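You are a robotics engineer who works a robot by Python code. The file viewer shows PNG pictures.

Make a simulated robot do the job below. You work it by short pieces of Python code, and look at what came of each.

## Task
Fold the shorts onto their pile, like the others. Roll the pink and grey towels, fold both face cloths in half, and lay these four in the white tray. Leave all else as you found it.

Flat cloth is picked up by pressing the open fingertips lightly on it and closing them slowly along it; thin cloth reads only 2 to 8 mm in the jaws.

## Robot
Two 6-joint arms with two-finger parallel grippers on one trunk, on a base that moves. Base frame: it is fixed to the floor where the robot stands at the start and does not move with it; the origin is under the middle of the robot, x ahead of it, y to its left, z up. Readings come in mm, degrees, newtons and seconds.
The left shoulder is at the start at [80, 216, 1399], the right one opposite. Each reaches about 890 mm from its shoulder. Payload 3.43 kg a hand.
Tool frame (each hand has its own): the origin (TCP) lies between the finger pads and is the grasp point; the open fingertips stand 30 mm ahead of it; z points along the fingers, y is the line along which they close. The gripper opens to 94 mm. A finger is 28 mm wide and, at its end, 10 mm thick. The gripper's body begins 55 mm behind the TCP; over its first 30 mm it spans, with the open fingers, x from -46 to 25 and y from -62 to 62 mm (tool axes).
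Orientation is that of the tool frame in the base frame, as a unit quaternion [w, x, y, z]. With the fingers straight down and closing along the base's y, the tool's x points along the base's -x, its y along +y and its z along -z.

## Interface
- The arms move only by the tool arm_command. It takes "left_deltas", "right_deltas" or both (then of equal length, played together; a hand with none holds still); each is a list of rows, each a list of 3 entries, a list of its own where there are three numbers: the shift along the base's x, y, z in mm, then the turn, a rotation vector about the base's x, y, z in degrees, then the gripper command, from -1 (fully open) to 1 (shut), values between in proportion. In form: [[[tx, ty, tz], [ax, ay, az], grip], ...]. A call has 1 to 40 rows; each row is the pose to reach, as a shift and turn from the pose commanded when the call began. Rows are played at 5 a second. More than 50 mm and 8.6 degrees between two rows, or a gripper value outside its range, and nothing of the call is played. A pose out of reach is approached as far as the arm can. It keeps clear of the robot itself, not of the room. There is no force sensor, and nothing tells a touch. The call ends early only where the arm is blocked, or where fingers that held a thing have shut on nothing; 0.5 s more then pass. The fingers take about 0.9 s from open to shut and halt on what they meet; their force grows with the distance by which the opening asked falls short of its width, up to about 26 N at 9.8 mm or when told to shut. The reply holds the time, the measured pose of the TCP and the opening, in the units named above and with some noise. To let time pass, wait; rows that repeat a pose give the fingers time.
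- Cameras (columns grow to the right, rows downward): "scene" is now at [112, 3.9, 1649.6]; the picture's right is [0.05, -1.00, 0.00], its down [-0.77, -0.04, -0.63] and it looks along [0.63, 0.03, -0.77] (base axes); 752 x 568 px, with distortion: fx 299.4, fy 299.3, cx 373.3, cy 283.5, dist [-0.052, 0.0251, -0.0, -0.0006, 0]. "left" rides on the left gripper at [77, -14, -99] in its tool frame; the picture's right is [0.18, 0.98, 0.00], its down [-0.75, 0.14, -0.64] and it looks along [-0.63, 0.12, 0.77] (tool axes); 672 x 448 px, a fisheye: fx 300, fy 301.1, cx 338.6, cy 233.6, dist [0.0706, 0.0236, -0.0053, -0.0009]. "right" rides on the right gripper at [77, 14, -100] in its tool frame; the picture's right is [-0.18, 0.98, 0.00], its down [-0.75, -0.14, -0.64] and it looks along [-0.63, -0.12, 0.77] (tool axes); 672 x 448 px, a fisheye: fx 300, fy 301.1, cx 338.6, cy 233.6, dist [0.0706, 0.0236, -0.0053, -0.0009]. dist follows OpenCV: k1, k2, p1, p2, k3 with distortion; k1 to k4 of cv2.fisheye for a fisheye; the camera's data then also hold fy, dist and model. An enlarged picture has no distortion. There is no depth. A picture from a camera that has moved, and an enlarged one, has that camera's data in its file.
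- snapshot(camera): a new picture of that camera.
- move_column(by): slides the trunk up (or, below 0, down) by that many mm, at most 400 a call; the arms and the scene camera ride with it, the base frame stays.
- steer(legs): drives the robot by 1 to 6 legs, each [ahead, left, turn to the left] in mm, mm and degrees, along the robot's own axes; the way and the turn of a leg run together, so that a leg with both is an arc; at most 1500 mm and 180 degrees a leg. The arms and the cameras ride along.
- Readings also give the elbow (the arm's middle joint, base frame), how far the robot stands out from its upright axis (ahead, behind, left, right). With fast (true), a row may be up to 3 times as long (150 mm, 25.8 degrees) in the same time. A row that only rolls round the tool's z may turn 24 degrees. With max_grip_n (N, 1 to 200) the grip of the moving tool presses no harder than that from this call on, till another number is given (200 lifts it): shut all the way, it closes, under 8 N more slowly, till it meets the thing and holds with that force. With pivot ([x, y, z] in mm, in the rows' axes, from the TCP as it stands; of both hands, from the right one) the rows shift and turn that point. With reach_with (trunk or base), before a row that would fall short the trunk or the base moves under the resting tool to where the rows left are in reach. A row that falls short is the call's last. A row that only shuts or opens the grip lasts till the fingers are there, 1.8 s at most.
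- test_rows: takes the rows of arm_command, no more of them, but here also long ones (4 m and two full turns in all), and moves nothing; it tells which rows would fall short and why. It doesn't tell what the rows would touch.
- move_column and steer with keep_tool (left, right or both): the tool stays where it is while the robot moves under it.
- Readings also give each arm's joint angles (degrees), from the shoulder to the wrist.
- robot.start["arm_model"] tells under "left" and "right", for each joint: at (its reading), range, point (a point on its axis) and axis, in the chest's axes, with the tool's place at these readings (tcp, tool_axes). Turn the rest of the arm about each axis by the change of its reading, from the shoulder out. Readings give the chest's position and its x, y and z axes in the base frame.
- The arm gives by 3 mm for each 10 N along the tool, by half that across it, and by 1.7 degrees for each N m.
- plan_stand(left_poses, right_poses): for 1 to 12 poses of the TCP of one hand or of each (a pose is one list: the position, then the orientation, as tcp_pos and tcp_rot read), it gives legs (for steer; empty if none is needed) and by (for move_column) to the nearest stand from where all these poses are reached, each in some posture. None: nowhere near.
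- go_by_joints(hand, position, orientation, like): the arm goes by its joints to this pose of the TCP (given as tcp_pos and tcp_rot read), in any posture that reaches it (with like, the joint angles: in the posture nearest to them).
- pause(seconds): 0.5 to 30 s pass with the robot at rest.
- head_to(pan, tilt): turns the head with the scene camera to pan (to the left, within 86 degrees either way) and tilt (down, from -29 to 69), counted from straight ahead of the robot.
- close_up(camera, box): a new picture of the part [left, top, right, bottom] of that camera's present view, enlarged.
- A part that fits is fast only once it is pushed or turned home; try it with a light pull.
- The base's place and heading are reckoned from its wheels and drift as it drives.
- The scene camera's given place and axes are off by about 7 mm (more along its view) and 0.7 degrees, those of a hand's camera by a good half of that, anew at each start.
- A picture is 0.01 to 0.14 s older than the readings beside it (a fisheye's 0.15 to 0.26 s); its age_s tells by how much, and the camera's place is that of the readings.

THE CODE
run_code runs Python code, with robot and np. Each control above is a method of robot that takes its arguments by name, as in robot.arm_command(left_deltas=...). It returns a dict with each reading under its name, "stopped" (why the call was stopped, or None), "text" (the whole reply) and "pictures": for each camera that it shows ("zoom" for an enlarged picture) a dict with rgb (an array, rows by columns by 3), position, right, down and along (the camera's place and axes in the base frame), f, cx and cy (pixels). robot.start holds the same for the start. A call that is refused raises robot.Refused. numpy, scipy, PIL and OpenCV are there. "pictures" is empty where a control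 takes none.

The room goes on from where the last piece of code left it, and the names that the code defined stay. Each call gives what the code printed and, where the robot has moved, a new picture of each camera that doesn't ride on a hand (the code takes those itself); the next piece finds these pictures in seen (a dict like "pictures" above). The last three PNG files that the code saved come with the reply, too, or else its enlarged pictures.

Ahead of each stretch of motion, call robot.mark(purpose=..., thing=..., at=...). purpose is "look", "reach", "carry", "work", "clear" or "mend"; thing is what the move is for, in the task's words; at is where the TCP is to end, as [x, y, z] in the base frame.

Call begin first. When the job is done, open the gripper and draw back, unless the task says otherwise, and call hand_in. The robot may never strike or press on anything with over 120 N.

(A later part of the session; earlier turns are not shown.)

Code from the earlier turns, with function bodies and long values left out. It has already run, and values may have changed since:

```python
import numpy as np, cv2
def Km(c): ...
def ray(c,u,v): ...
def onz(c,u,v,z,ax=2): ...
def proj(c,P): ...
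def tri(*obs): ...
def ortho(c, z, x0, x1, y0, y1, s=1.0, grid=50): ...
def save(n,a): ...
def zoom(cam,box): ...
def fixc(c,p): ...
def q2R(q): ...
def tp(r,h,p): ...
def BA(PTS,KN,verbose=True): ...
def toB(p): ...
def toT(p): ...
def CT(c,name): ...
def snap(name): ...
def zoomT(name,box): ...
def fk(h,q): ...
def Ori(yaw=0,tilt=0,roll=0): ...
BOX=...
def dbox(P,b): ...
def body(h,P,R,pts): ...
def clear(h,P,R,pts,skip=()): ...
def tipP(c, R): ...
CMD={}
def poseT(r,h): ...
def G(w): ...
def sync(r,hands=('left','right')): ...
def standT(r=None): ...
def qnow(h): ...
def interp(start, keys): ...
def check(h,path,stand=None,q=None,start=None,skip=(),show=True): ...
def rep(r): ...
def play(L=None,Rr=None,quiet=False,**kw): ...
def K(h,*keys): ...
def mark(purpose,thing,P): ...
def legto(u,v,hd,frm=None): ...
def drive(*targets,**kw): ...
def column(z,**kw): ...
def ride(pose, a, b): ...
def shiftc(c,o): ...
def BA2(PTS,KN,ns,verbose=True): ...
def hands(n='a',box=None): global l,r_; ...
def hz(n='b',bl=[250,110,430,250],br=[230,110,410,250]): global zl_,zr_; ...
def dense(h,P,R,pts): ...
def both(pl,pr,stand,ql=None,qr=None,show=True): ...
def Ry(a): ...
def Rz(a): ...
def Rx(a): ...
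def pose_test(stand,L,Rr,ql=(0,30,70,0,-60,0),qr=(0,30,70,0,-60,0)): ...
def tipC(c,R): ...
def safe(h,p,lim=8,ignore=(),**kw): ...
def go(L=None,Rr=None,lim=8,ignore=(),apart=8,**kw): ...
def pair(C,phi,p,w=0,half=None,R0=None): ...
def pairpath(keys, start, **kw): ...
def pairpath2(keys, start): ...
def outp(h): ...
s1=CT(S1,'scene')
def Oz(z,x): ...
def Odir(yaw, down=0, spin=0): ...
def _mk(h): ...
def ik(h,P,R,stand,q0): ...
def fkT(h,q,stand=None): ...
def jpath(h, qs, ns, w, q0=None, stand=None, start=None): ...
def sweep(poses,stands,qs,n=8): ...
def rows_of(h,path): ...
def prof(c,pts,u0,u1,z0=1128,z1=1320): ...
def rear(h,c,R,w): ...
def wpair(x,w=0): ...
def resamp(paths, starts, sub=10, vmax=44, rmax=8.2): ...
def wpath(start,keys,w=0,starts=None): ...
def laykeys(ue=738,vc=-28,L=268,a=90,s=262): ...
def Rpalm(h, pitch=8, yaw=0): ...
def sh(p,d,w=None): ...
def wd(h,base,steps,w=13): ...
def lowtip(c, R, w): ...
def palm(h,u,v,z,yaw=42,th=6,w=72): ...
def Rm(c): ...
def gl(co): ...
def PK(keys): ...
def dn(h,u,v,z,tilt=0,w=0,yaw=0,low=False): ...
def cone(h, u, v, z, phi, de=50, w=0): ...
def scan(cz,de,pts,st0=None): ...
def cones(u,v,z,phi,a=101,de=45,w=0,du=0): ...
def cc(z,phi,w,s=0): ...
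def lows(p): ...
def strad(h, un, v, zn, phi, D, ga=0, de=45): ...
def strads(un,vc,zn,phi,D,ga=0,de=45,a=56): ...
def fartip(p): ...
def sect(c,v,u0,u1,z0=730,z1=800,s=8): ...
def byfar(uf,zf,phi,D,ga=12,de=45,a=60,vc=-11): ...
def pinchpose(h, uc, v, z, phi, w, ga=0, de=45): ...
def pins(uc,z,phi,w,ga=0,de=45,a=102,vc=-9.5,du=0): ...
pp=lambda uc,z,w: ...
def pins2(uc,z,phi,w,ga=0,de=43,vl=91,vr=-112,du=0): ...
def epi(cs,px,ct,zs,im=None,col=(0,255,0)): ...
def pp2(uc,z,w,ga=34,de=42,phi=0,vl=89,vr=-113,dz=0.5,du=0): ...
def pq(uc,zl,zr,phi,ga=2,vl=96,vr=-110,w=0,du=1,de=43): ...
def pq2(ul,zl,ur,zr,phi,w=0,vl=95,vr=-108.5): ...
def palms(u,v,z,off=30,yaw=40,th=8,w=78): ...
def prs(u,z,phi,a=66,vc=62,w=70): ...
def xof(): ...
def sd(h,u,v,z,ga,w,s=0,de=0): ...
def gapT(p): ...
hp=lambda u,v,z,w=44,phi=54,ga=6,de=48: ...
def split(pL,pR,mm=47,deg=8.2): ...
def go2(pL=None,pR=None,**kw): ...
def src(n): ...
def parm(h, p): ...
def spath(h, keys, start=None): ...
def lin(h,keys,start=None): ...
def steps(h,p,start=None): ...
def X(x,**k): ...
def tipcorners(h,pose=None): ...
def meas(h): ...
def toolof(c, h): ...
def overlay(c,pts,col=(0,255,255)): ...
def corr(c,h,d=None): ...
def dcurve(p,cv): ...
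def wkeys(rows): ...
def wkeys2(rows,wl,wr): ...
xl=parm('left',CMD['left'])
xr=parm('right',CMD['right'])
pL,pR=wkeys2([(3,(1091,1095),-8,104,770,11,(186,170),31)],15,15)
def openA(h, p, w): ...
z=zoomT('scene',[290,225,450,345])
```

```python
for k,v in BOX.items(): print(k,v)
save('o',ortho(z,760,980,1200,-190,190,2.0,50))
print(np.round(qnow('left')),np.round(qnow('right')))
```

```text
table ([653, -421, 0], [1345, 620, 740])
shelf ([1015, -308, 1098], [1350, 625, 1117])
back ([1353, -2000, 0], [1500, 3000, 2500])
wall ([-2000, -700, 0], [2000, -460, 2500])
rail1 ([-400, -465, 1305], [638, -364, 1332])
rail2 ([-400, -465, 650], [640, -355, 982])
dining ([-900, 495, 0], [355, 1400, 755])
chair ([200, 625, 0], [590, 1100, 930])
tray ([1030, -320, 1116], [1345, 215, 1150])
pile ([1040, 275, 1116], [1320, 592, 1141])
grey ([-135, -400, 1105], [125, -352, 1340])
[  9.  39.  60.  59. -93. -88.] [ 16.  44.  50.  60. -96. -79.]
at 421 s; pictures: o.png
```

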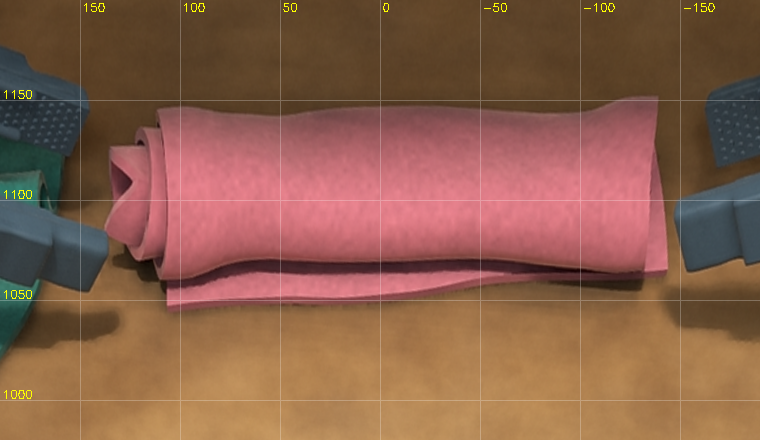

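```python
cand=[]
for k,v in list(globals().items()):
    if isinstance(v,dict) and 'rgb' in v and 'along' in v:
        a=np.array(v['along']); print(k,v['rgb'].shape,np.round(v['position']),'yaw',round(np.degrees(np.arctan2(a[1],a[0]))),'down',round(np.degrees(np.arcsin(-a[2]))),round(v['f']))
import os; print(sorted(os.listdir('.')))
```

```text
z (567, 752, 3) [ 503.   27. 1419.] yaw -5 down 52 1399
Z0_0 (567, 752, 3) [ 112.    4. 1650.] yaw 3 down 51 1671
Z0_1 (567, 752, 3) [ 112.    4. 1650.] yaw 3 down 51 1203
Z0_2 (567, 752, 3) [ 112.    4. 1650.] yaw 3 down 51 1453
S0 (568, 752, 3) [ 112.    4. 1650.] yaw 3 down 51 299
S1 (568, 752, 3) [  47.  -93. 1674.] yaw -80 down 35 299
ZR (672, 672, 3) [ 509.  -35. 1070.] yaw -11 down 50 619
ZR2 (672, 672, 3) [ 509.  -35. 1070.] yaw -11 down 50 838
ZL (672, 672, 3) [ 391.  393. 1044.] yaw 11 down 50 908
ZA (567, 752, 3) [ 114.   12. 1653.] yaw 8 down 48 2796
ZB (567, 752, 3) [ 114.   12. 1653.] yaw 8 down 48 2748
S2 (568, 752, 3) [ 114.   12. 1653.] yaw 8 down 48 299
ZC (567, 752, 3) [ 114.   12. 1653.] yaw 8 down 48 914
ZLf (672, 672, 3) [ 391.  394. 1044.] yaw 11 down 50 397
ZRf (672, 672, 3) [ 509.  -35. 1070.] yaw -11 down 50 395
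ZD (567, 752, 3) [ 114.   12. 1653.] yaw 8 down 48 1117
ZC_ (567, 752, 3) [ 114.   12. 1653.] yaw 8 down 48 914
zd (567, 752, 3) [ 117.    4. 1659.] yaw 2 down 48 1117
s2 (568, 752, 3) [ 121.    5. 1662.] yaw 2 down 48 299
s0 (568, 752, 3) [ 119.   -3. 1658.] yaw -3 down 50 299
ZS (567, 752, 3) [ 117.    4. 1659.] yaw 2 down 48 1567
ZS2 (567, 752, 3) [ 117.    4. 1659.] yaw 2 down 48 1230
zc (672, 672, 3) [1111.  268.  794.] yaw -118 down -1 734
zlf (672, 672, 3) [ 425.  352. 1043.] yaw 5 down 50 397
zrf (672, 672, 3) [ 507.  -85. 1058.] yaw -17 down 50 395
zl (672, 672, 3) [1102.  338.  809.] yaw -123 down -4 872
c (568, 752, 3) [ 503.   27. 1419.] yaw -5 down 52 299
S3raw (568, 752, 3) [ 489.   65. 1390.] yaw 2 down 48 299
s3 (568, 752, 3) [ 500.   18. 1399.] yaw -4 down 48 299
L3raw (448, 672, 3) [1010.  166.  865.] yaw 7 down 5 300
R3raw (448, 672, 3) [ 972. -118.  863.] yaw -13 down 5 300
l3 (448, 672, 3) [1019.   61.  860.] yaw 0 down 5 300
r3 (448, 672, 3) [ 966. -217.  859.] yaw -19 down 5 300
Z3raw (567, 752, 3) [ 489.   65. 1390.] yaw 2 down 48 704
z3 (567, 752, 3) [ 294.  103. 1419.] yaw -5 down 52 4597
ZL3 (672, 672, 3) [1010.  166.  865.] yaw 7 down 5 628
ZR3 (672, 672, 3) [ 972. -118.  863.] yaw -13 down 5 724
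Z3b (567, 752, 3) [ 489.   65. 1390.] yaw 2 down 48 754
l (448, 672, 3) [1114.  298.  782.] yaw -114 down -2 300
r_ (448, 672, 3) [1068. -210.  895.] yaw 102 down 60 300
zl_ (672, 672, 3) [1042.  287.  787.] yaw -76 down -9 604
zr_ (672, 672, 3) [1023. -280.  794.] yaw 66 down -7 604
z4 (567, 752, 3) [ 487.  137. 1554.] yaw -7 down 48 914
za (567, 752, 3) [ 293.   27. 1400.] yaw -4 down 48 3071
zb (567, 752, 3) [ 293.   27. 1400.] yaw -4 down 48 2767
zl1 (672, 672, 3) [513.  97. 774.] yaw -3 down -25 1048
zl2 (672, 672, 3) [513.  97. 774.] yaw -3 down -25 383
zr1 (672, 672, 3) [ 602. -240.  822.] yaw -10 down -19 795
zl3 (672, 672, 3) [513.  97. 774.] yaw -3 down -25 612
zr3 (672, 672, 3) [ 602. -240.  822.] yaw -10 down -19 429
zs3 (567, 752, 3) [ 293.   27. 1400.] yaw -4 down 48 2033
zp (567, 752, 3) [ 293.   27. 1400.] yaw -4 down 48 1211
ZSn (567, 752, 3) [ 117.    4. 1659.] yaw 2 down 48 1567
zs0 (567, 752, 3) [ 119.   -3. 1658.] yaw -3 down 50 1671
zp2 (567, 752, 3) [ 296.   27. 1400.] yaw -4 down 48 1211
l0 (448, 672, 3) [ 425.  352. 1043.] yaw 5 down 50 300
zr5 (672, 672, 3) [667. -57. 917.] yaw -5 down 28 517
zl5 (672, 672, 3) [854. -98. 942.] yaw 11 down 35 565
zr6 (672, 672, 3) [631. -55. 833.] yaw -5 down 29 625
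zl6 (672, 672, 3) [863. -99. 853.] yaw 11 down 35 698
zs6 (567, 752, 3) [ 497.  147. 1504.] yaw -2 down 48 2208
zr7 (672, 672, 3) [598. -77. 802.] yaw 6 down 15 625
zr8 (672, 672, 3) [589. -60. 872.] yaw -3 down 15 510
zr9 (672, 672, 3) [ 793. -151.  954.] yaw -83 down 51 806
zs8 (567, 752, 3) [ 499.  147. 1504.] yaw -2 down 48 1366
zl9 (672, 672, 3) [720. 107. 962.] yaw -68 down 49 729
zl10 (672, 672, 3) [ 858.  148. 1085.] yaw -41 down 27 666
zs10 (567, 752, 3) [ 362.  100. 1554.] yaw 2 down 48 1697
zr10 (672, 672, 3) [ 815. -210.  990.] yaw -54 down 47 609
zl11 (672, 672, 3) [ 889.  145. 1068.] yaw -37 down 15 455
cl (448, 672, 3) [1114.  258.  782.] yaw -114 down -2 300
cr (448, 672, 3) [973. -79. 771.] yaw 75 down -5 300
zs (567, 752, 3) [ 506.  236. 1769.] yaw 13 down 48 1241
zr (672, 672, 3) [1086. -291.  782.] yaw 121 down -4 1066
s1 (568, 752, 3) [  42. -101. 1684.] yaw -86 down 35 299
zl12 (672, 672, 3) [ 737. -196. 1253.] yaw -161 down 41 860
zs12 (567, 752, 3) [ 383.  -13. 1775.] yaw -80 down 44 1005
zs13 (567, 752, 3) [ 383.  -13. 1775.] yaw -80 down 44 839
s12 (568, 752, 3) [ 383.  -13. 1775.] yaw -80 down 44 299
zs14 (567, 752, 3) [ 355.    7. 1775.] yaw -97 down 44 817
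zz (672, 672, 3) [1138.  266.  828.] yaw -128 down 16 1375
z2 (567, 752, 3) [ 294.  103. 1419.] yaw -5 down 52 4597
zz_ (567, 752, 3) [ 503.   34. 1419.] yaw -5 down 52 1598
cs (568, 752, 3) [ 503.   27. 1419.] yaw -5 down 52 299
zl_old (672, 672, 3) [1114.  314.  783.] yaw -114 down -2 911
z_old (567, 752, 3) [ 503.   27. 1419.] yaw -5 down 52 1205
['.link', '.mark', '.new', '.shown', 'a.png', 'b.png', 'c.png', 'h.png', 'l.png', 'lib.py', 'lib2.py', 'lib3.py', 'now.json', 'o.png', 'pics', 'printed.txt', 'r.png', 's.png', 'sec.png', 'z.png', 'z0.png', 'z1.png', 'z2.png', 'zl.png', 'zr.png', 'zr2.png', 'zz.png']
at 421 s; pictures: none, as the robot has not moved
```

```python
save('s',s1['rgb'])
st=standT()
QL=np.array([24,-1,103,92,-108,101.]); QR=np.array([10,-18,120,90,-82,100.])
for h,q in (('left',QL),('right',QR)):
    P,R=fkT(h,q,st); print(h,P.round(),R[:,2].round(2),R[:,0].round(2), ik(h,P,R,st,q)[2].round() if hasattr(ik(h,P,R,st,q)[2],'round') else ik(h,P,R,st,q)[2])
for stand in [(-50,130,-85,1505),(-5,130,-90,1505)]:
    L,Rr=wpair([-5,-335,1150,0,116,10,0,0],26); print(stand); pose_test(stand,L,Rr,QL,QR)
```

```text
left [806. 182. 822.] [ 0.1 -1.  -0. ] [-0. -0.  1.] [[ 466.  245. 1263.]
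 [ 466.  245. 1161.]
 [ 495.  258.  798.]
 [ 593.  301.  783.]
 [ 786.  385.  828.]
 [ 793.  316.  826.]]
right [766. -34. 841.] [0.3 0.9 0. ] [-0. -0.  1.] [[ 464. -186. 1263.]
 [ 464. -186. 1161.]
 [ 389. -172.  805.]
 [ 494. -192.  790.]
 [ 702. -229.  835.]
 [ 724. -163.  837.]]
(-50, 130, -85, 1505)
  left [  20.    7.   89.   92. -105.   97.] 0.0 [(52, 'cam', 'rail1'), (77, 'body', 'grey')]
  right [ 21.  -3. 101.  91. -96.  98.] 0.0 [(52, 'cam', 'rail1'), (77, 'body', 'grey')]
  arms apart (222, 0)
(-5, 130, -90, 1505)
  left [  21.    2.   96.   91. -101.   98.] 0.0 [(52, 'cam', 'rail1'), (77, 'body', 'grey')]
  right [  21.    2.   96.   91. -101.   98.] 0.0 [(52, 'cam', 'rail1'), (77, 'body', 'grey')]
  arms apart (222, 0)
at 421 s; pictures: s.png
```

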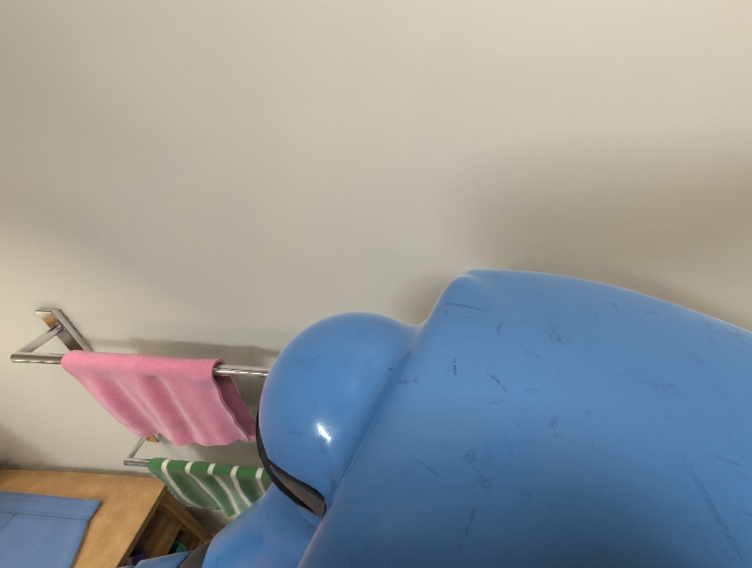

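```python
st=standT()
QL=np.array([22,-4,113,90,-106,98.]); QR=np.array([10,-16,124,88,-84,98.])
mids={}
for h,Q in (('left',QL),('right',QR)):
    x=parm(h,CMD[h]); sg=1 if h=='left' else -1
    p=sd(h,*X(x,dz=70,du=-45,dv=sg*4,s=150,de=24)); mids[h]=ik(h,p[0],p[1],st,qnow(h))[0]; print(mids[h].round())
pL=jpath('left',[mids['left'],QL],[4,11],26); pR=jpath('right',[mids['right'],QR],[4,11],26)
print(steps('left',pL),steps('right',pR))
safe('left',pL); safe('right',pR); both(pL,pR,st)
print([p[0].round().tolist() for p in pL])
s1_=(*st[:3],1505)
up={h:ride(p[-1],st,s1_) for h,p in (('left',pL),('right',pR))}
sweep({'left':pL[-1],'right':pR[-1]},[st,s1_,(100,120,-5,1505),(-30,130,-87,1505)],{'left':QL,'right':QR},n=12)
```

```text
[ 12.  32.  80.  68. -99. -40.]
[  19.   37.   72.   69. -104.  -46.]
[(24, np.float64(8.5)), (22, np.float64(8.8)), (20, np.float64(9.3)), (17, np.float64(10.1)), (17, np.float64(10.7)), (18, np.float64(11.0)), (19, np.float64(11.3)), (20, np.float64(11.7)), (21, np.float64(12.1)), (22, np.float64(12.5)), (23, np.float64(13.0)), (24, np.float64(13.5)), (25, np.float64(14.1)), (25, np.float64(14.6)), (26, np.float64(15.3))] [(26, np.float64(4.3)), (22, np.float64(4.8)), (19, np.float64(5.6)), (17, np.float64(6.6)), (17, np.float64(7.6)), (19, np.float64(8.5)), (22, np.float64(9.5)), (24, np.float64(10.6)), (27, np.float64(11.6)), (29, np.float64(12.8)), (31, np.float64(13.9)), (33, np.float64(15.1)), (34, np.float64(16.4)), (34, np.float64(17.7)), (34, np.float64(19.0))]
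left 15 rows step 26 15.3 short [] 
  q end [  22.   -4.  113.   90. -106.   98.] min [  10.   -4.   65.   61. -106.  -76.] max [ 22.  38. 113.  90. -95.  98.] dq 13.0 
  near [((44, 8), ('upper', 'table'))]
right 15 rows step 34 19.0 short [] 
  q end [ 10. -16. 124.  88. -84.  98.] min [  10.  -16.   55.   62. -104.  -72.] max [ 19.  43. 124.  88. -84.  98.] dq 16.0 
  near []
  arms apart (129, 14)
[[1063.0, 164.0, 832.0], [1052.0, 166.0, 851.0], [1039.0, 167.0, 866.0], [1025.0, 169.0, 875.0], [1009.0, 170.0, 881.0], [991.0, 171.0, 884.0], [973.0, 172.0, 885.0], [953.0, 173.0, 885.0], [931.0, 173.0, 883.0], [909.0, 173.0, 879.0], [886.0, 172.0, 874.0], [863.0, 171.0, 869.0], [839.0, 169.0, 862.0], [815.0, 166.0, 855.0], [791.0, 162.0, 847.0]]
 sweep [((50, np.float64(0.0)), ('left', 'fore', 'table')), ((66, np.float64(0.0)), ('right', 'fore', 'table')), ((89, np.float64(0.0)), ('right', 'fore', 'rail2')), ((93, np.float64(0.45)), ('right', 'shoulder', 'rail1'))]
 sweep [((128, np.float64(0.09)), ('right', 'fore', 'rail1')), ((129, np.float64(0.0)), ('right', 'upper', 'rail1')), ((168, np.float64(0.0)), ('left', 'body', 'shelf')), ((178, np.float64(0.0)), ('left', 'body', 'tray'))]
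 sweep [((16, np.float64(0.55)), ('right', 'fore', 'grey')), ((25, np.float64(0.73)), ('right', 'body', 'grey')), ((72, np.float64(1.0)), ('left', 'body', 'grey')), ((75, np.float64(0.55)), ('right', 'fore', 'rail1'))]
at 421 s; pictures: none, as the robot has not moved
```

```python
mark('clear','pink towel',pR[-1][0])
go(pL,pR,lim=10,fast=True)
mark('reach','grey towel',[-120,-330,1150])
column(1505)
drive((110,128,-8))
hands('a')
```

```text
left 15 rows step 26 15.3 short [] 
  q end [  22.   -4.  113.   90. -106.   98.] min [  10.   -4.   65.   61. -106.  -76.] max [ 22.  38. 113.  90. -95.  98.] dq 13.0 
  near [((44, 8), ('upper', 'table'))]
right 15 rows step 34 19.0 short [] 
  q end [ 10. -16. 124.  88. -84.  98.] min [  10.  -16.   55.   62. -104.  -72.] max [ 19.  43. 124.  88. -84.  98.] dq 16.0 
  near []
  arms apart (129, 14)
left [790.6 162.1 847.1] err [-0.2 -0.1 -0.1] rot 0.2 w 27.6 q [  22.   -4.  113.   90. -106.   98.]
right [766.5 -34.1 866. ] err [-1.5  0.1  0.5] rot 0.2 w 27.6 q [ 10. -16. 124.  88. -84.  98.]
stand [ 385.5   30.1   -0.3 1161.1] t 424.6 stopped None
left [ 790.5  162.  1190.8] err [0. 0. 0.] rot 0.0 w 27.6 q [  22.   -4.  113.   90. -106.   98.]
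right [ 767.   -34.1 1208.8] err [0. 0. 0.] rot 0.0 w 27.6 q [ 10. -16. 124.  88. -84.  98.]
stand [ 385.9   30.    -0.3 1504.8] t 429.4 stopped None
left [ 525.4  204.7 1191.8] err [0. 0. 0.] rot 0.0 w 27.6 q [  22.   -4.  113.   90. -106.   98.]
right [ 476.6   13.  1209.7] err [0. 0. 0.] rot 0.0 w 27.6 q [ 10. -16. 124.  88. -84.  98.]
stand [ 106.8  126.2   -7.8 1504.9] t 432.0 stopped None
at 432 s; pictures: scene, a.png
```

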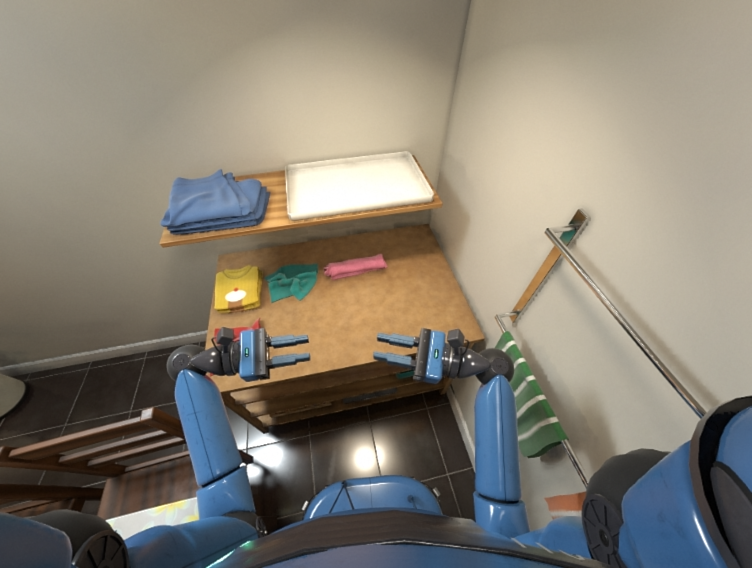

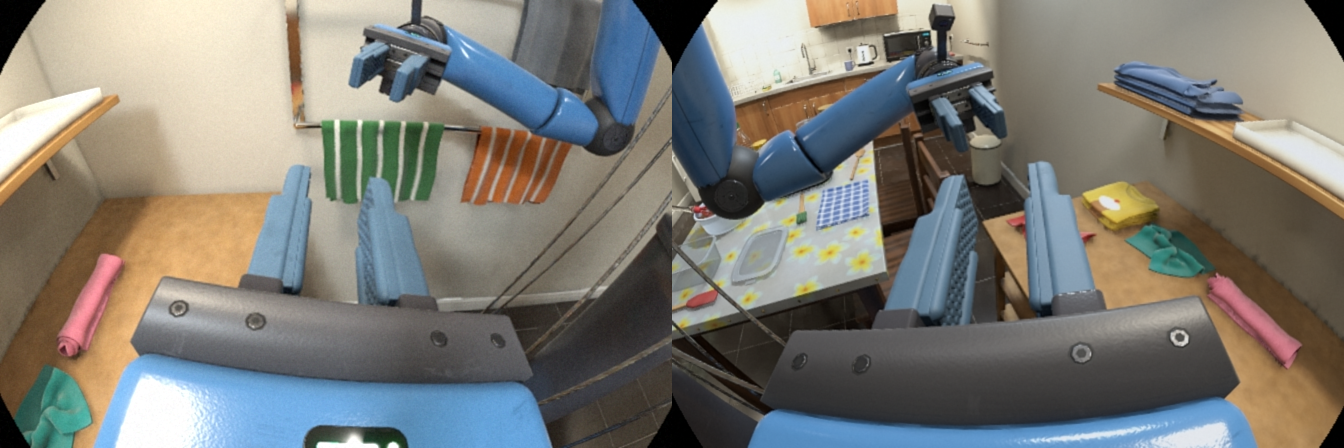

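```python
st=standT()
BOX['grey']=([-135,-400,1105],[125,-356,1340])
for tgt in [(-12,138,-89,1505)]:
    sweep({'left':CMD['left'],'right':CMD['right']},[st,tgt],{'left':qnow('left'),'right':qnow('right')},n=20)
print(legto(-12,138,-89))
```

```text
sweep [((28, np.float64(0.53)), ('right', 'fore', 'grey')), ((37, np.float64(0.74)), ('right', 'body', 'grey')), ((77, np.float64(1.0)), ('left', 'body', 'grey')), ((80, np.float64(0.47)), ('right', 'fore', 'rail1'))]
[-95.5, -88.2, -81.2]
at 432 s; pictures: none, as the robot has not moved
```

```python
st=standT(); print(st)
sweep({'left':CMD['left'],'right':CMD['right']},[st,(48,150,-48,1505),(-12,134,-89,1505)],{'left':qnow('left'),'right':qnow('right')},n=12)
mark('reach','grey towel',[-120,-330,1150])
drive((48,150,-48),(-12,134,-89))
r=robot.head_to(pan=0,tilt=46)
cs=snap('scene'); zg=zoomT('scene',[250,200,500,420]); save('z',zg['rgb']); hands('a')
```

```text
(np.float64(106.77957719793763), np.float64(126.22999601295116), -7.8, np.float64(1504.8999999999999))
 sweep [((46, np.float64(1.0)), ('right', 'fore', 'grey')), ((92, np.float64(1.0)), ('right', 'fore', 'rail1')), ((306, np.float64(0.0)), ('left', 'upper', 'chair')), ((314, np.float64(1.0)), ('left', 'body', 'rail1'))]
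 sweep [((43, np.float64(0.55)), ('right', 'body', 'grey')), ((44, np.float64(0.09)), ('right', 'fore', 'grey')), ((75, np.float64(1.0)), ('left', 'body', 'grey')), ((87, np.float64(0.55)), ('right', 'body', 'rail1'))]
left [ 148.3 -262.9 1191.5] err [0. 0. 0.] rot 0.0 w 27.6 q [  22.   -4.  113.   90. -106.   98.]
right [ -49.2 -252.1 1209.3] err [0. 0. 0.] rot 0.0 w 27.6 q [ 10. -16. 124.  88. -84.  98.]
stand [  -9.5  132.3  -86.5 1504.8] t 436.6 stopped None
at 438 s; pictures: scene, z.png, a.png
```

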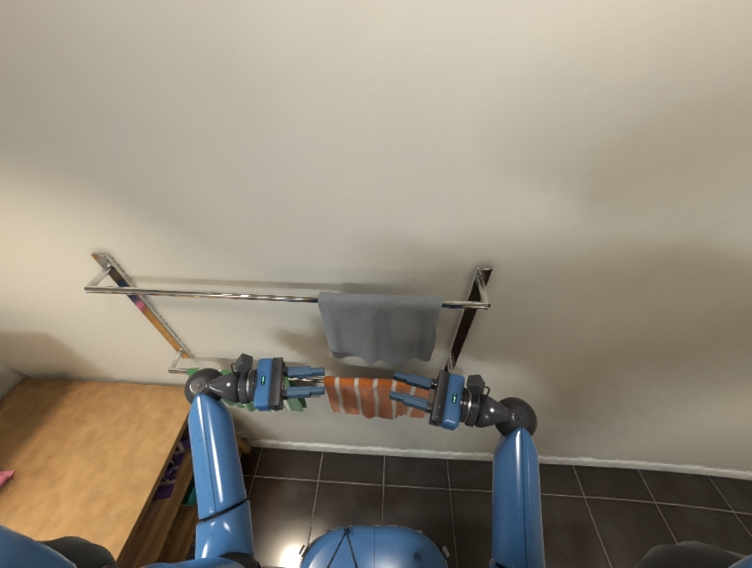

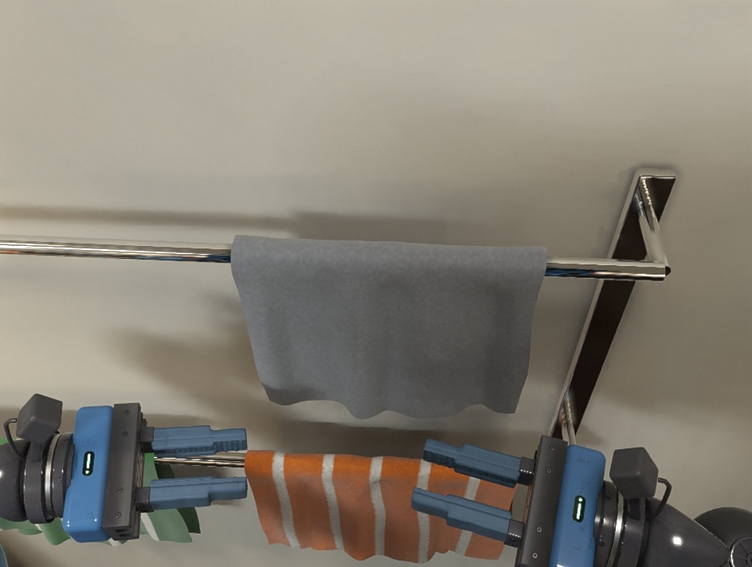

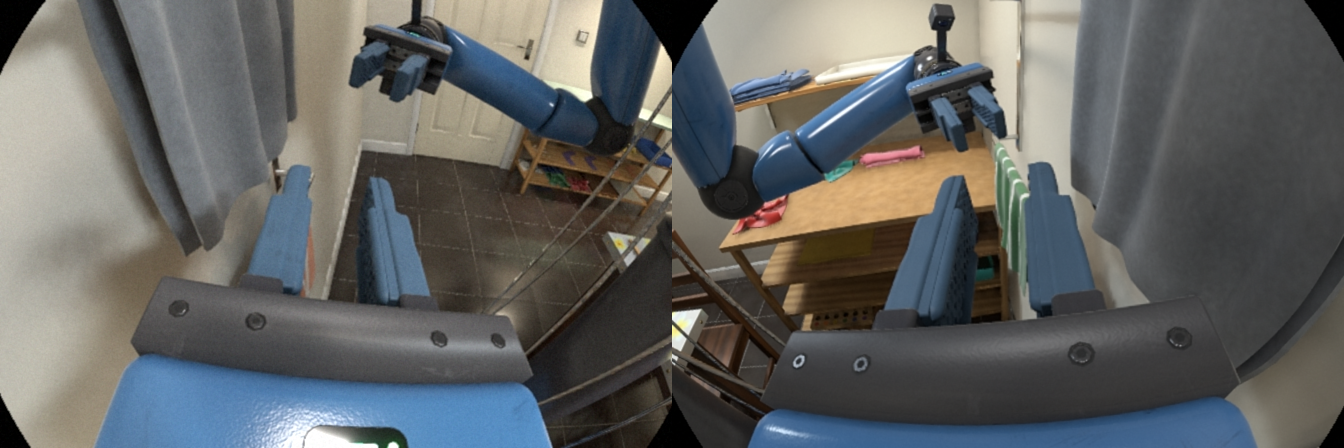

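```python
print(standT())
zg=zoomT('scene',[305,280,455,380]); save('z',zg['rgb'])
gl_=zoomT('left',[100,100,310,290]); gr_=zoomT('right',[380,100,672,400])
save('b',np.hstack([gl_['rgb'],gr_['rgb']]))
# rail line from the head camera at its known height
for px in [(87,290),(200,295),(318,299),(442,303),(488,305)]:
    print(px,onz(cs,*px,1320).round(1))
```

```text
(np.float64(-9.520942859325222), np.float64(132.3200727292328), -86.5, np.float64(1504.7999999999997))
(87, 290) [ 633. -371. 1320.]
(200, 295) [ 384.5 -373.1 1320. ]
(318, 299) [ 138.9 -378.5 1320. ]
(442, 303) [-109.1 -383.8 1320. ]
(488, 305) [-200.4 -384.3 1320. ]
at 438 s; pictures: z.png, b.png
```

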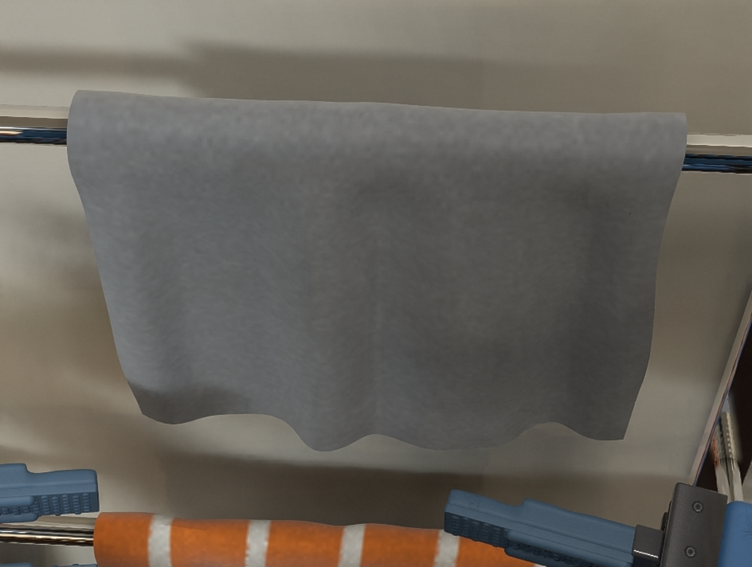

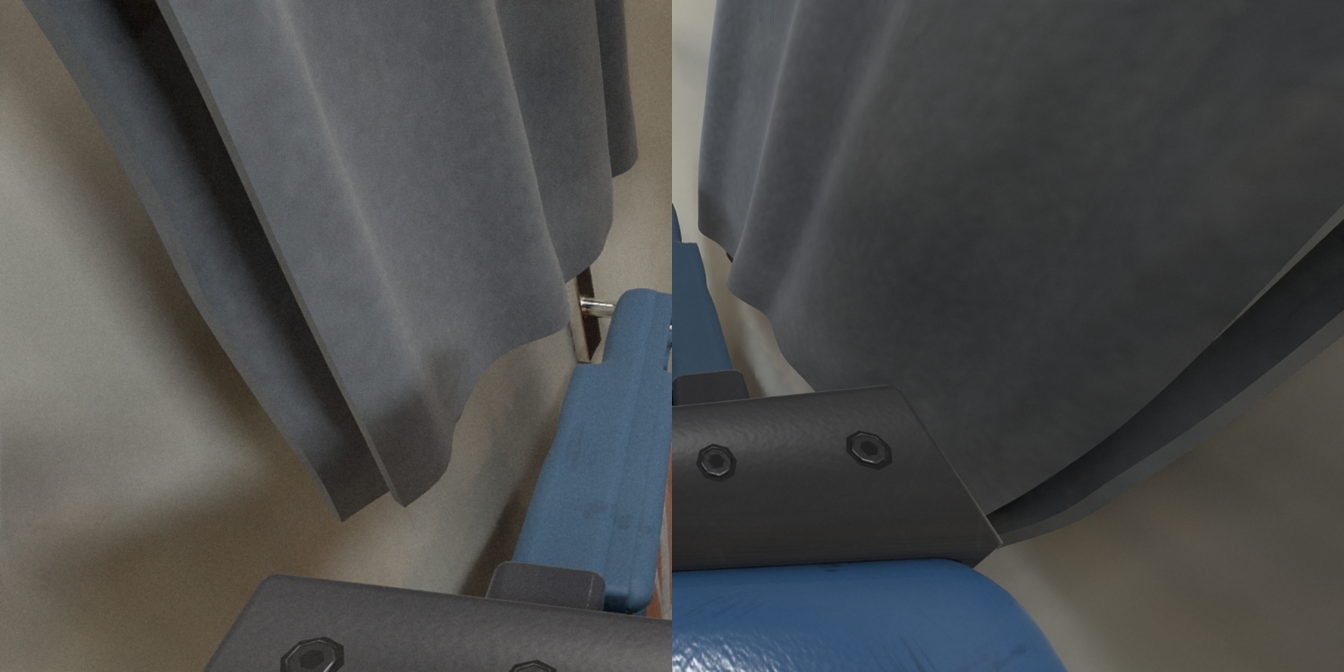

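```python
def tri2(cs_,pxs):
    A=np.zeros((3,3)); b=np.zeros(3); L=[]
    for c,px in zip(cs_,pxs):
        o=np.array(c['position'],float); p=onz(c,px[0],px[1],o[2]-100); d=(p-o)/np.linalg.norm(p-o)
        M=np.eye(3)-np.outer(d,d); A+=M; b+=M@o; L.append((o,d))
    x=np.linalg.solve(A,b); return x.round(1),[round(np.linalg.norm(np.cross(x-o,d)),1) for o,d in L]
glc=corr(gl_,'left')
print(tri2([zg,glc],[(143,414),(406,506)]))
print(tri2([zg,glc],[(325,451),(566,325)]))
zb=tri2([zg,glc],[(143,414),(406,506)])[0][2]
for px in [(143,414),(175,424),(245,414),(325,451),(378,434),(450,450),(555,422),(590,438),(624,439)]: print(px,onz(zg,*px,zb).round(1))
for zz in (zb+15,zb,zb-15,zb-30): print('rear',onz(glc,342,521,zz).round(1))
print(onz(glc,394,497,zb).round(1))
```

```text
(array([ 123.4, -362.2, 1127.6]), [np.float64(0.2), np.float64(0.2)])
(array([  33.4, -348.2, 1127.8]), [np.float64(0.1), np.float64(0.1)])
(143, 414) [ 123.4 -362.4 1127.6]
(175, 424) [ 107.1 -358.  1127.6]
(245, 414) [  73.8 -365.6 1127.6]
(325, 451) [  33.4 -348.2 1127.6]
(378, 434) [   8.5 -358.9 1127.6]
(450, 450) [ -26.3 -352.5 1127.6]
(555, 422) [ -77.  -370.9 1127.6]
(590, 438) [ -93.6 -363.2 1127.6]
(624, 439) [-109.9 -363.7 1127.6]
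rear [ 142.1 -363.6 1142.6]
rear [ 131.6 -376.3 1127.6]
rear [ 121.1 -389.  1112.6]
rear [ 110.5 -401.7 1097.6]
[ 120.9 -366.9 1127.6]
at 438 s; pictures: none, as the robot has not moved
```

```python
BOX['rail1']=([-215,-470,1305],[640,-368,1332]); BOX['grey']=([-112,-400,1120],[140,-346,1340])
w0=26
RLg=Odir(-168,0,0); RRg=Odir(-12,0,0)
PL=rear('left',[138,-367,1143],RLg,w0); PR=rear('right',[-125,-369,1143],RRg,w0)
print(PL,PR)
pL=K('left',(4,np.array([166,-305,1162]),Odir(-171,0,0),w0),(3,PL,RLg,w0))
pR=K('right',(4,np.array([-138,-285,1168]),Odir(-8,0,0),w0),(3,PR,RRg,w0))
mark('reach','grey towel',PR)
go2(pL,pR,lim=-3)
hz('b',[230,90,430,290],[240,90,440,290]); zg=zoomT('scene',[305,300,455,400]); save('z',zg['rgb'])
```

```text
[ 164.6 -348.  1143. ] [-151.6 -350.  1143. ]
left 7 rows step 17 2.9 short [] 
  q end [  19.    7.   88.   91. -101.   95.] min [  19.   -2.   88.   91. -107.   95.] max [  22.    7.  109.   93. -101.  100.] dq 4.0 
  near []
right 7 rows step 33 2.8 short [] 
  q end [ 24.   2.  94.  91. -99.  96.] min [  17.  -15.   94.   90. -104.   96.] max [ 26.   2. 121.  93. -92. 102.] dq 6.0 
  near []
  arms apart (167, 0)
left [ 165.2 -348.2 1143.1] err [ 0.6 -0.1  0.1] rot 0.3 w 27.6 q [  19.    7.   88.   91. -101.   95.]
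right [-150.6 -350.3 1142.8] err [ 1.  -0.2 -0.2] rot 0.3 w 27.6 q [ 24.   2.  94.  91. -99.  96.]
stand [  -8.6  132.5  -86.5 1504.8] t 439.7 stopped None
at 440 s; pictures: scene, b.png, z.png
```

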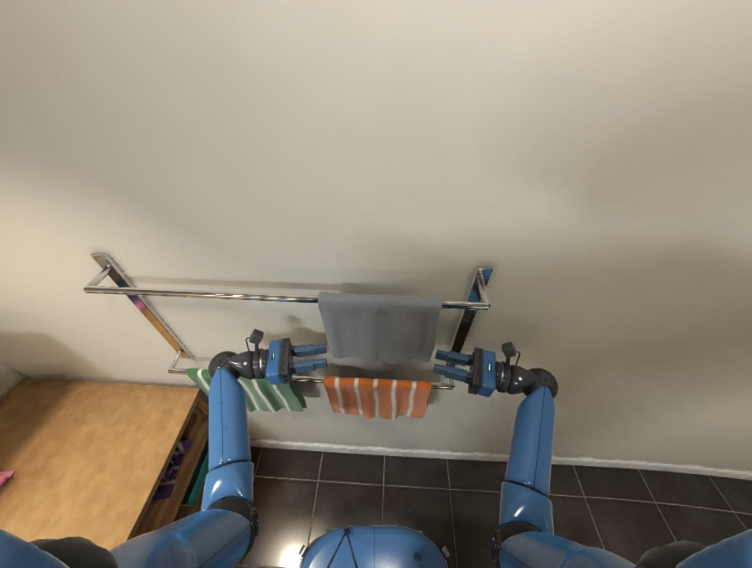

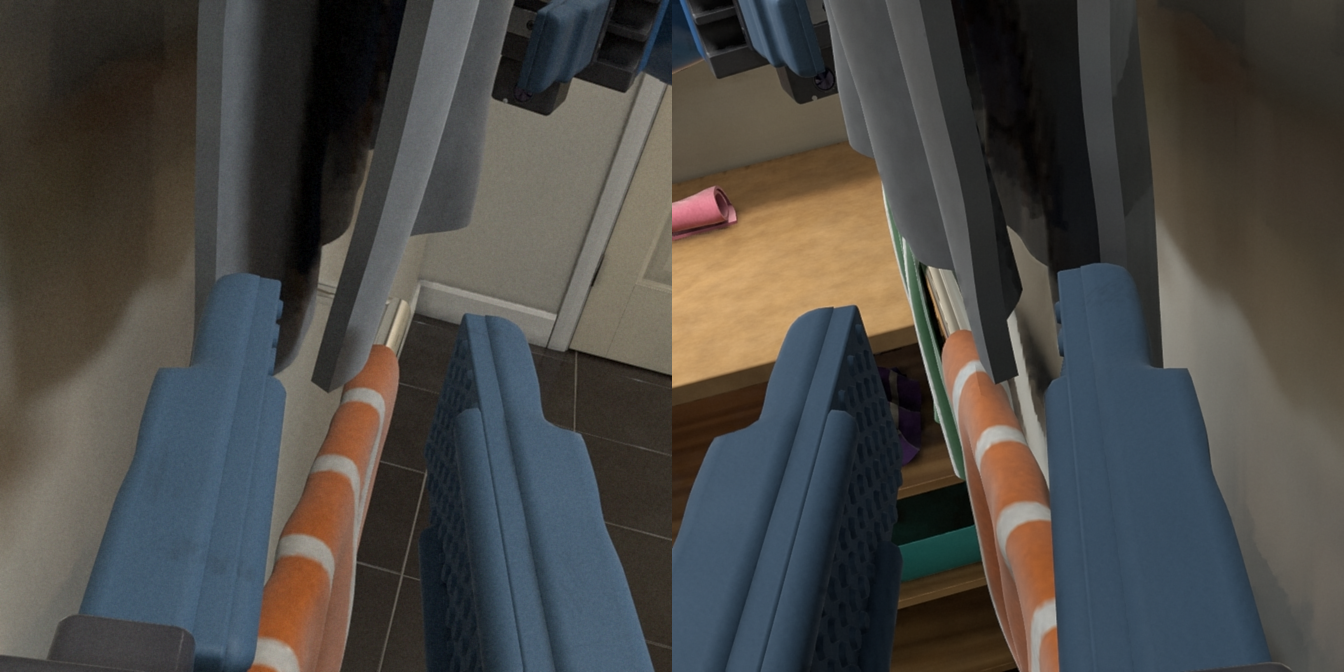

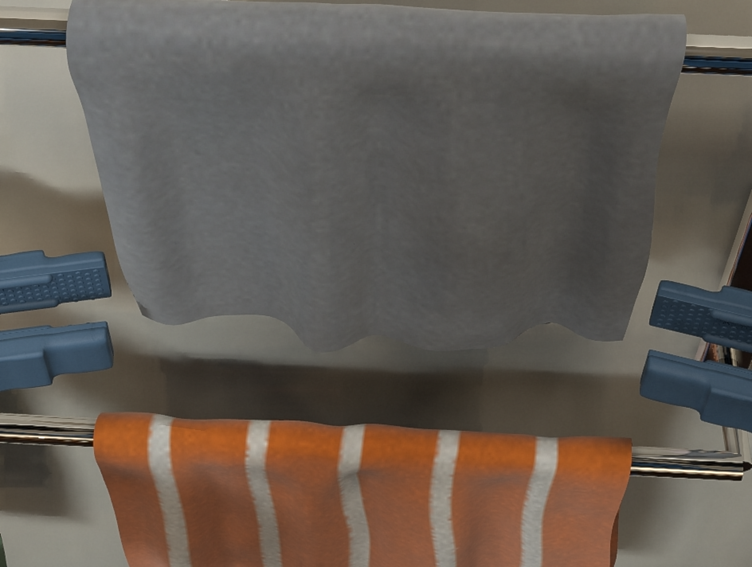

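```python
def tc_(h,w=27.6): 
    P,R,_=CMD[h]; return list(tipcorners(h,[P+np.array([0.8,-0.1,0]),R,w]).values())
lc=corr(zl_,'left'); rc=corr(zr_,'right')
save('b',np.hstack([overlay(lc,tc_('left')),overlay(rc,tc_('right'))])); save('z',overlay(zg,tc_('left')+tc_('right')))
print(tri2([zg,lc],[(143,316),(330,391)])); print(tri2([zg,rc],[(624,340),(325,384)]))
for nm,c,pxs,u in (('L',lc,[(312,381),(335,300),(217,270),(196,270),(219,200),(219,100)],(122,128,134)),('R',rc,[(346,376),(333,300),(428,260),(450,260),(420,180),(410,60)],(-110,-116,-104))):
    for px in pxs: print(nm,px,[onz(c,*px,uu,0).round(1).tolist() for uu in u])
```

```text
(array([ 123.5, -361. , 1127.4]), [np.float64(0.0), np.float64(0.0)])
(array([-109.6, -360.8, 1130.7]), [np.float64(0.2), np.float64(0.2)])
L (312, 381) [[122.0, -364.8, 1127.5], [128.0, -363.9, 1131.5], [134.0, -362.9, 1135.4]]
L (335, 300) [[122.0, -363.3, 1145.1], [128.0, -362.4, 1148.3], [134.0, -361.5, 1151.6]]
L (217, 270) [[122.0, -384.9, 1144.7], [128.0, -383.1, 1148.0], [134.0, -381.3, 1151.3]]
L (196, 270) [[122.0, -388.7, 1143.7], [128.0, -386.7, 1147.0], [134.0, -384.7, 1150.3]]
L (219, 200) [[122.0, -385.6, 1157.5], [128.0, -383.7, 1160.2], [134.0, -381.9, 1163.0]]
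L (219, 100) [[122.0, -386.9, 1173.6], [128.0, -385.0, 1175.7], [134.0, -383.1, 1177.7]]
R (346, 376) [[-110.0, -364.3, 1131.3], [-116.0, -363.6, 1135.1], [-104.0, -365.0, 1127.5]]
R (333, 300) [[-110.0, -364.6, 1145.6], [-116.0, -363.9, 1148.7], [-104.0, -365.3, 1142.4]]
R (428, 260) [[-110.0, -380.5, 1148.2], [-116.0, -379.1, 1151.2], [-104.0, -381.9, 1145.1]]
R (450, 260) [[-110.0, -384.0, 1147.2], [-116.0, -382.4, 1150.3], [-104.0, -385.6, 1144.2]]
R (420, 180) [[-110.0, -380.7, 1161.1], [-116.0, -379.3, 1163.5], [-104.0, -382.1, 1158.6]]
R (410, 60) [[-110.0, -381.3, 1177.9], [-116.0, -379.8, 1179.5], [-104.0, -382.7, 1176.2]]
at 440 s; pictures: b.png, z.png
```

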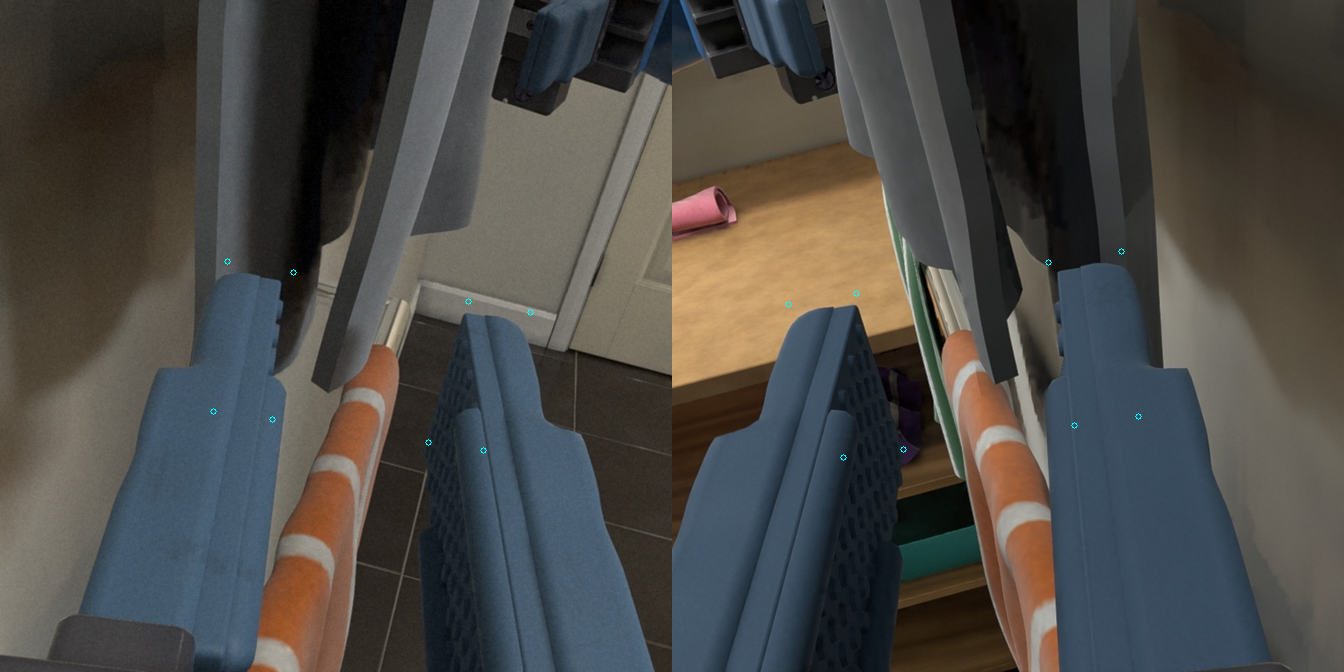

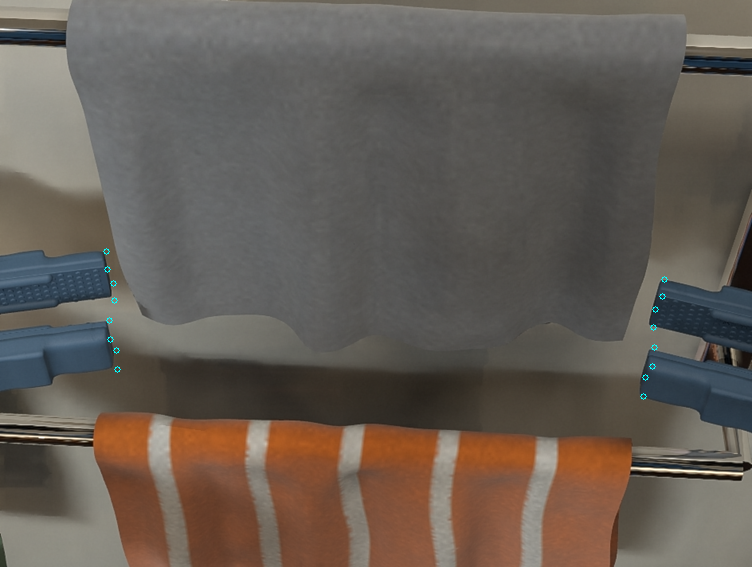

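```python
BOX.pop('grey',None)
RL2=Odir(-171,0,0); RR2=Odir(-9,0,0)
pL=[[rear('left',[126,-367.5,1142],RLg,w0),RLg,w0],[rear('left',[117,-367.5,1141.5],RLg,w0),RLg,w0],[rear('left',[111,-367.5,1141.5],RL2,w0),RL2,w0],
    [rear('left',[110.5,-366,1141.5],RL2,13),RL2,13],[tipC([110,-362,1141.5],RL2),RL2,0],[tipC([110,-362,1141.5],RL2),RL2,0]]
pR=[[rear('right',[-116,-367,1143.5],RRg,w0),RRg,w0],[rear('right',[-106,-367,1144],RRg,w0),RRg,w0],[rear('right',[-99,-367.5,1144],RR2,w0),RR2,w0],
    [rear('right',[-98.5,-366.5,1144],RR2,13),RR2,13],[tipC([-98,-363,1144],RR2),RR2,0],[tipC([-98,-363,1144],RR2),RR2,0]]
go(pL,pR,lim=5)
hz('b',[250,100,430,280],[240,100,420,280]); zg=zoomT('scene',[305,300,455,400]); save('z',zg['rgb'])
```

```text
left 6 rows step 12 3.0 short [] 
  q end [ 15.   9.  86.  91. -99.  95.] min [  15.    6.   86.   91. -100.   95.] max [ 17.   9.  89.  91. -98.  95.] dq 2.0 
  near []
right 6 rows step 10 3.0 short [] 
  q end [ 20.   4.  92.  91. -98.  96.] min [ 20.   1.  92.  91. -98.  96.] max [ 23.   4.  96.  91. -96.  97.] dq 2.0 
  near []
  arms apart (196, 2)
left [ 140.1 -356.9 1141.4] err [ 0.4  0.4 -0.1] rot 0.3 w 2.8 q [ 15.   9.  86.  91. -99.  95.]
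right [-127.4 -358.6 1143.4] err [ 0.2 -0.3 -0.6] rot 0.3 w 2.5 q [ 20.   4.  92.  91. -98.  96.]
stand [  -8.8  132.6  -86.5 1504.8] t 441.8 stopped None
at 442 s; pictures: scene, b.png, z.png
```

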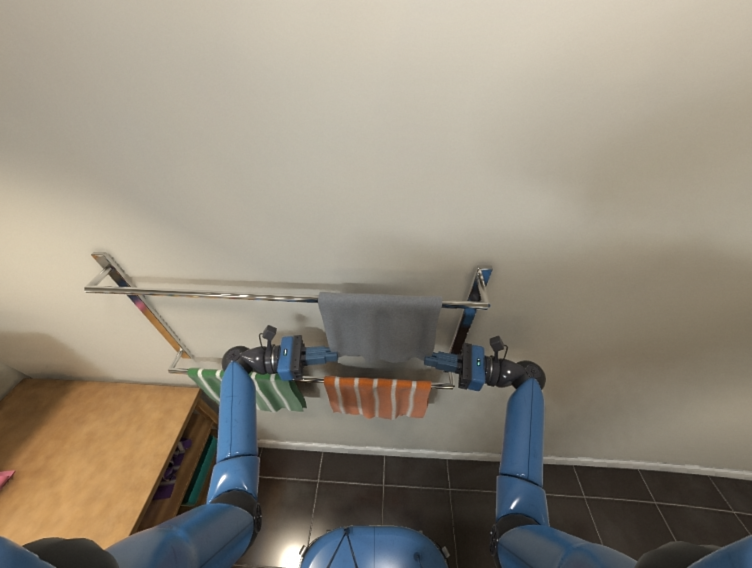

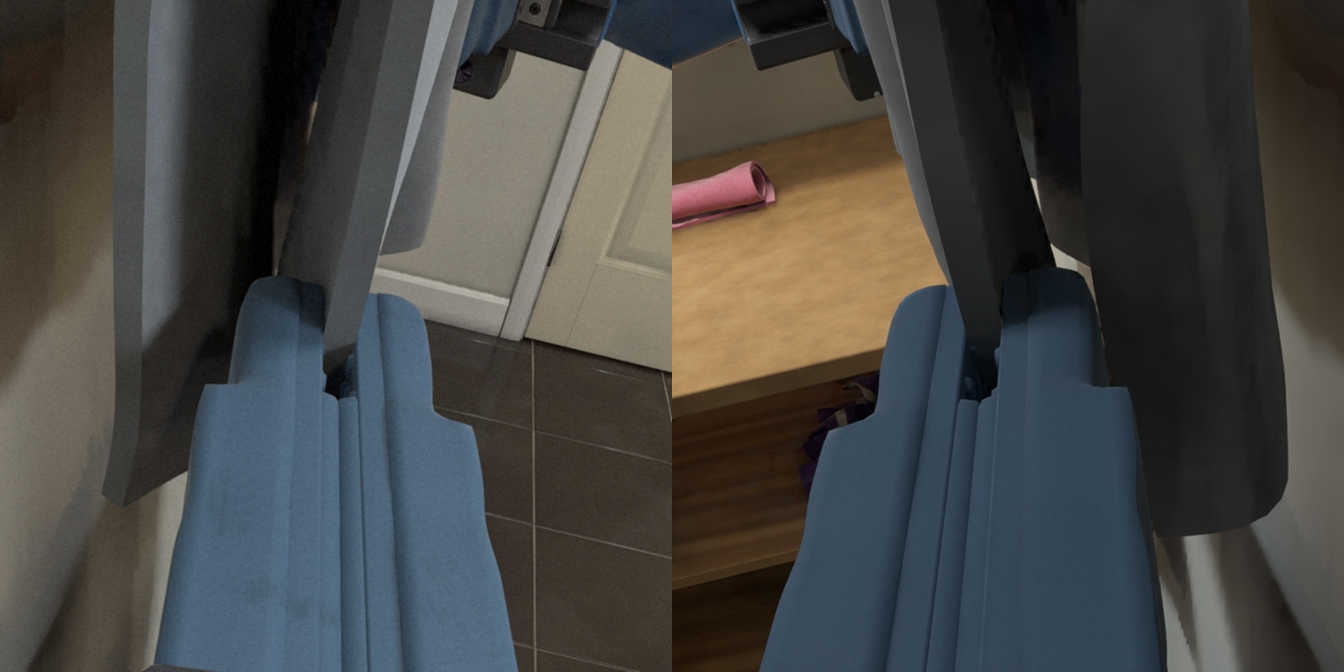

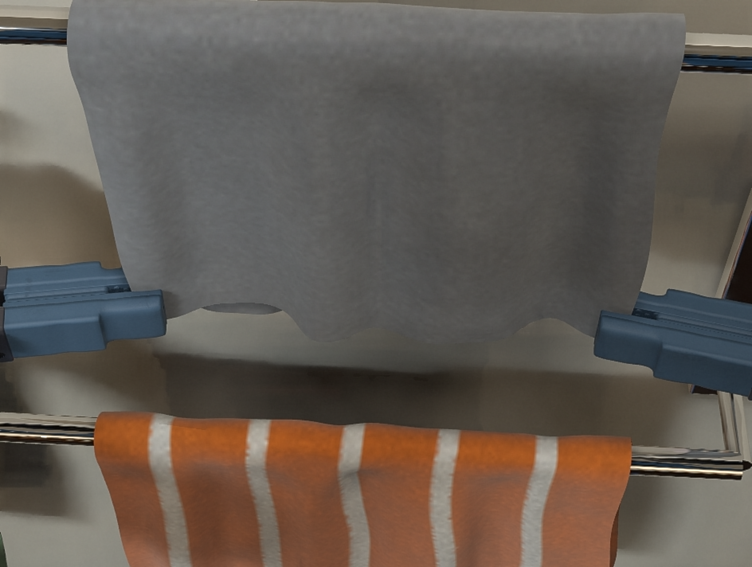

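```python
x0=xof(); print(np.round(x0,1))
G1=[6,-327,1155,0,112,4,0,8]; G2=[6,-264,1222,0,112.5,3,0,75]; G3=[8,-234,1345,1,112.5,3,0,160]; G4=[10,-236,1460,2,112.5,3,0,256]; G5=[12,-240,1625,3.5,112.5,3,0,258]
pL,pR=wpath(x0,[(4,G1),(9,G2),(11,G3),(12,G4),(6,G5)])
print(len(pL),max(s[1] for s in steps('left',pL)),max(s[0] for s in steps('left',pL)))
safe('left',pL); safe('right',pR)
n1=[i for i,p in enumerate(pL) if p[0][2]>1160][0]+1; print(n1)
mark('work','grey towel',pR[-1][0])
go(pL[:n1],pR[:n1],lim=10); restL,restR=pL[n1:],pR[n1:]
zg=zoomT('scene',[295,290,465,420]); save('z',zg['rgb']); hz('b',[250,60,450,280],[220,60,420,280])
```

```text
[   6.  -362.5 1142.8    0.3  104.     8.7   -0.     0. ]
44 8.1 33
left 44 rows step 33 8.1 short [] 
  q end [ 25.  51. 135. 112. -88. -73.] min [  16.   -0.   86.   91. -110.  -97.] max [ 25.  51. 139. 112. -88.  95.] dq 7.0 
  near []
right 44 rows step 33 8.1 short [] 
  q end [ 25.  51. 135. 112. -88. -73.] min [  21.   -5.   92.   91. -108.  -96.] max [ 28.  51. 140. 112. -88.  96.] dq 7.0 
  near []
6
left 6 rows step 10 5.4 short [] 
  q end [  18.    5.   95.   93. -107.   83.] min [  16.    5.   86.   91. -107.   83.] max [  18.    9.   95.   93. -102.   95.] dq 4.0 
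  near []
right 6 rows step 10 5.4 short [] 
  q end [  23.    0.  100.   93. -106.   84.] min [  21.    0.   92.   91. -106.   84.] max [  23.    4.  100.   93. -100.   96.] dq 4.0 
  near []
  arms apart (203, 0)
left [ 148.7 -308.8 1164.9] err [ 0.6  0.5 -0.2] rot 0.3 w 2.8 q [  18.    5.   94.   93. -108.   83.]
right [-135.6 -309.9 1165.5] err [ 0.5 -0.6  0.4] rot 0.2 w 2.5 q [  23.    0.  101.   93. -106.   84.]
stand [  -8.8  132.6  -86.5 1504.8] t 443.5 stopped None
at 445 s; pictures: scene, z.png, b.png
```

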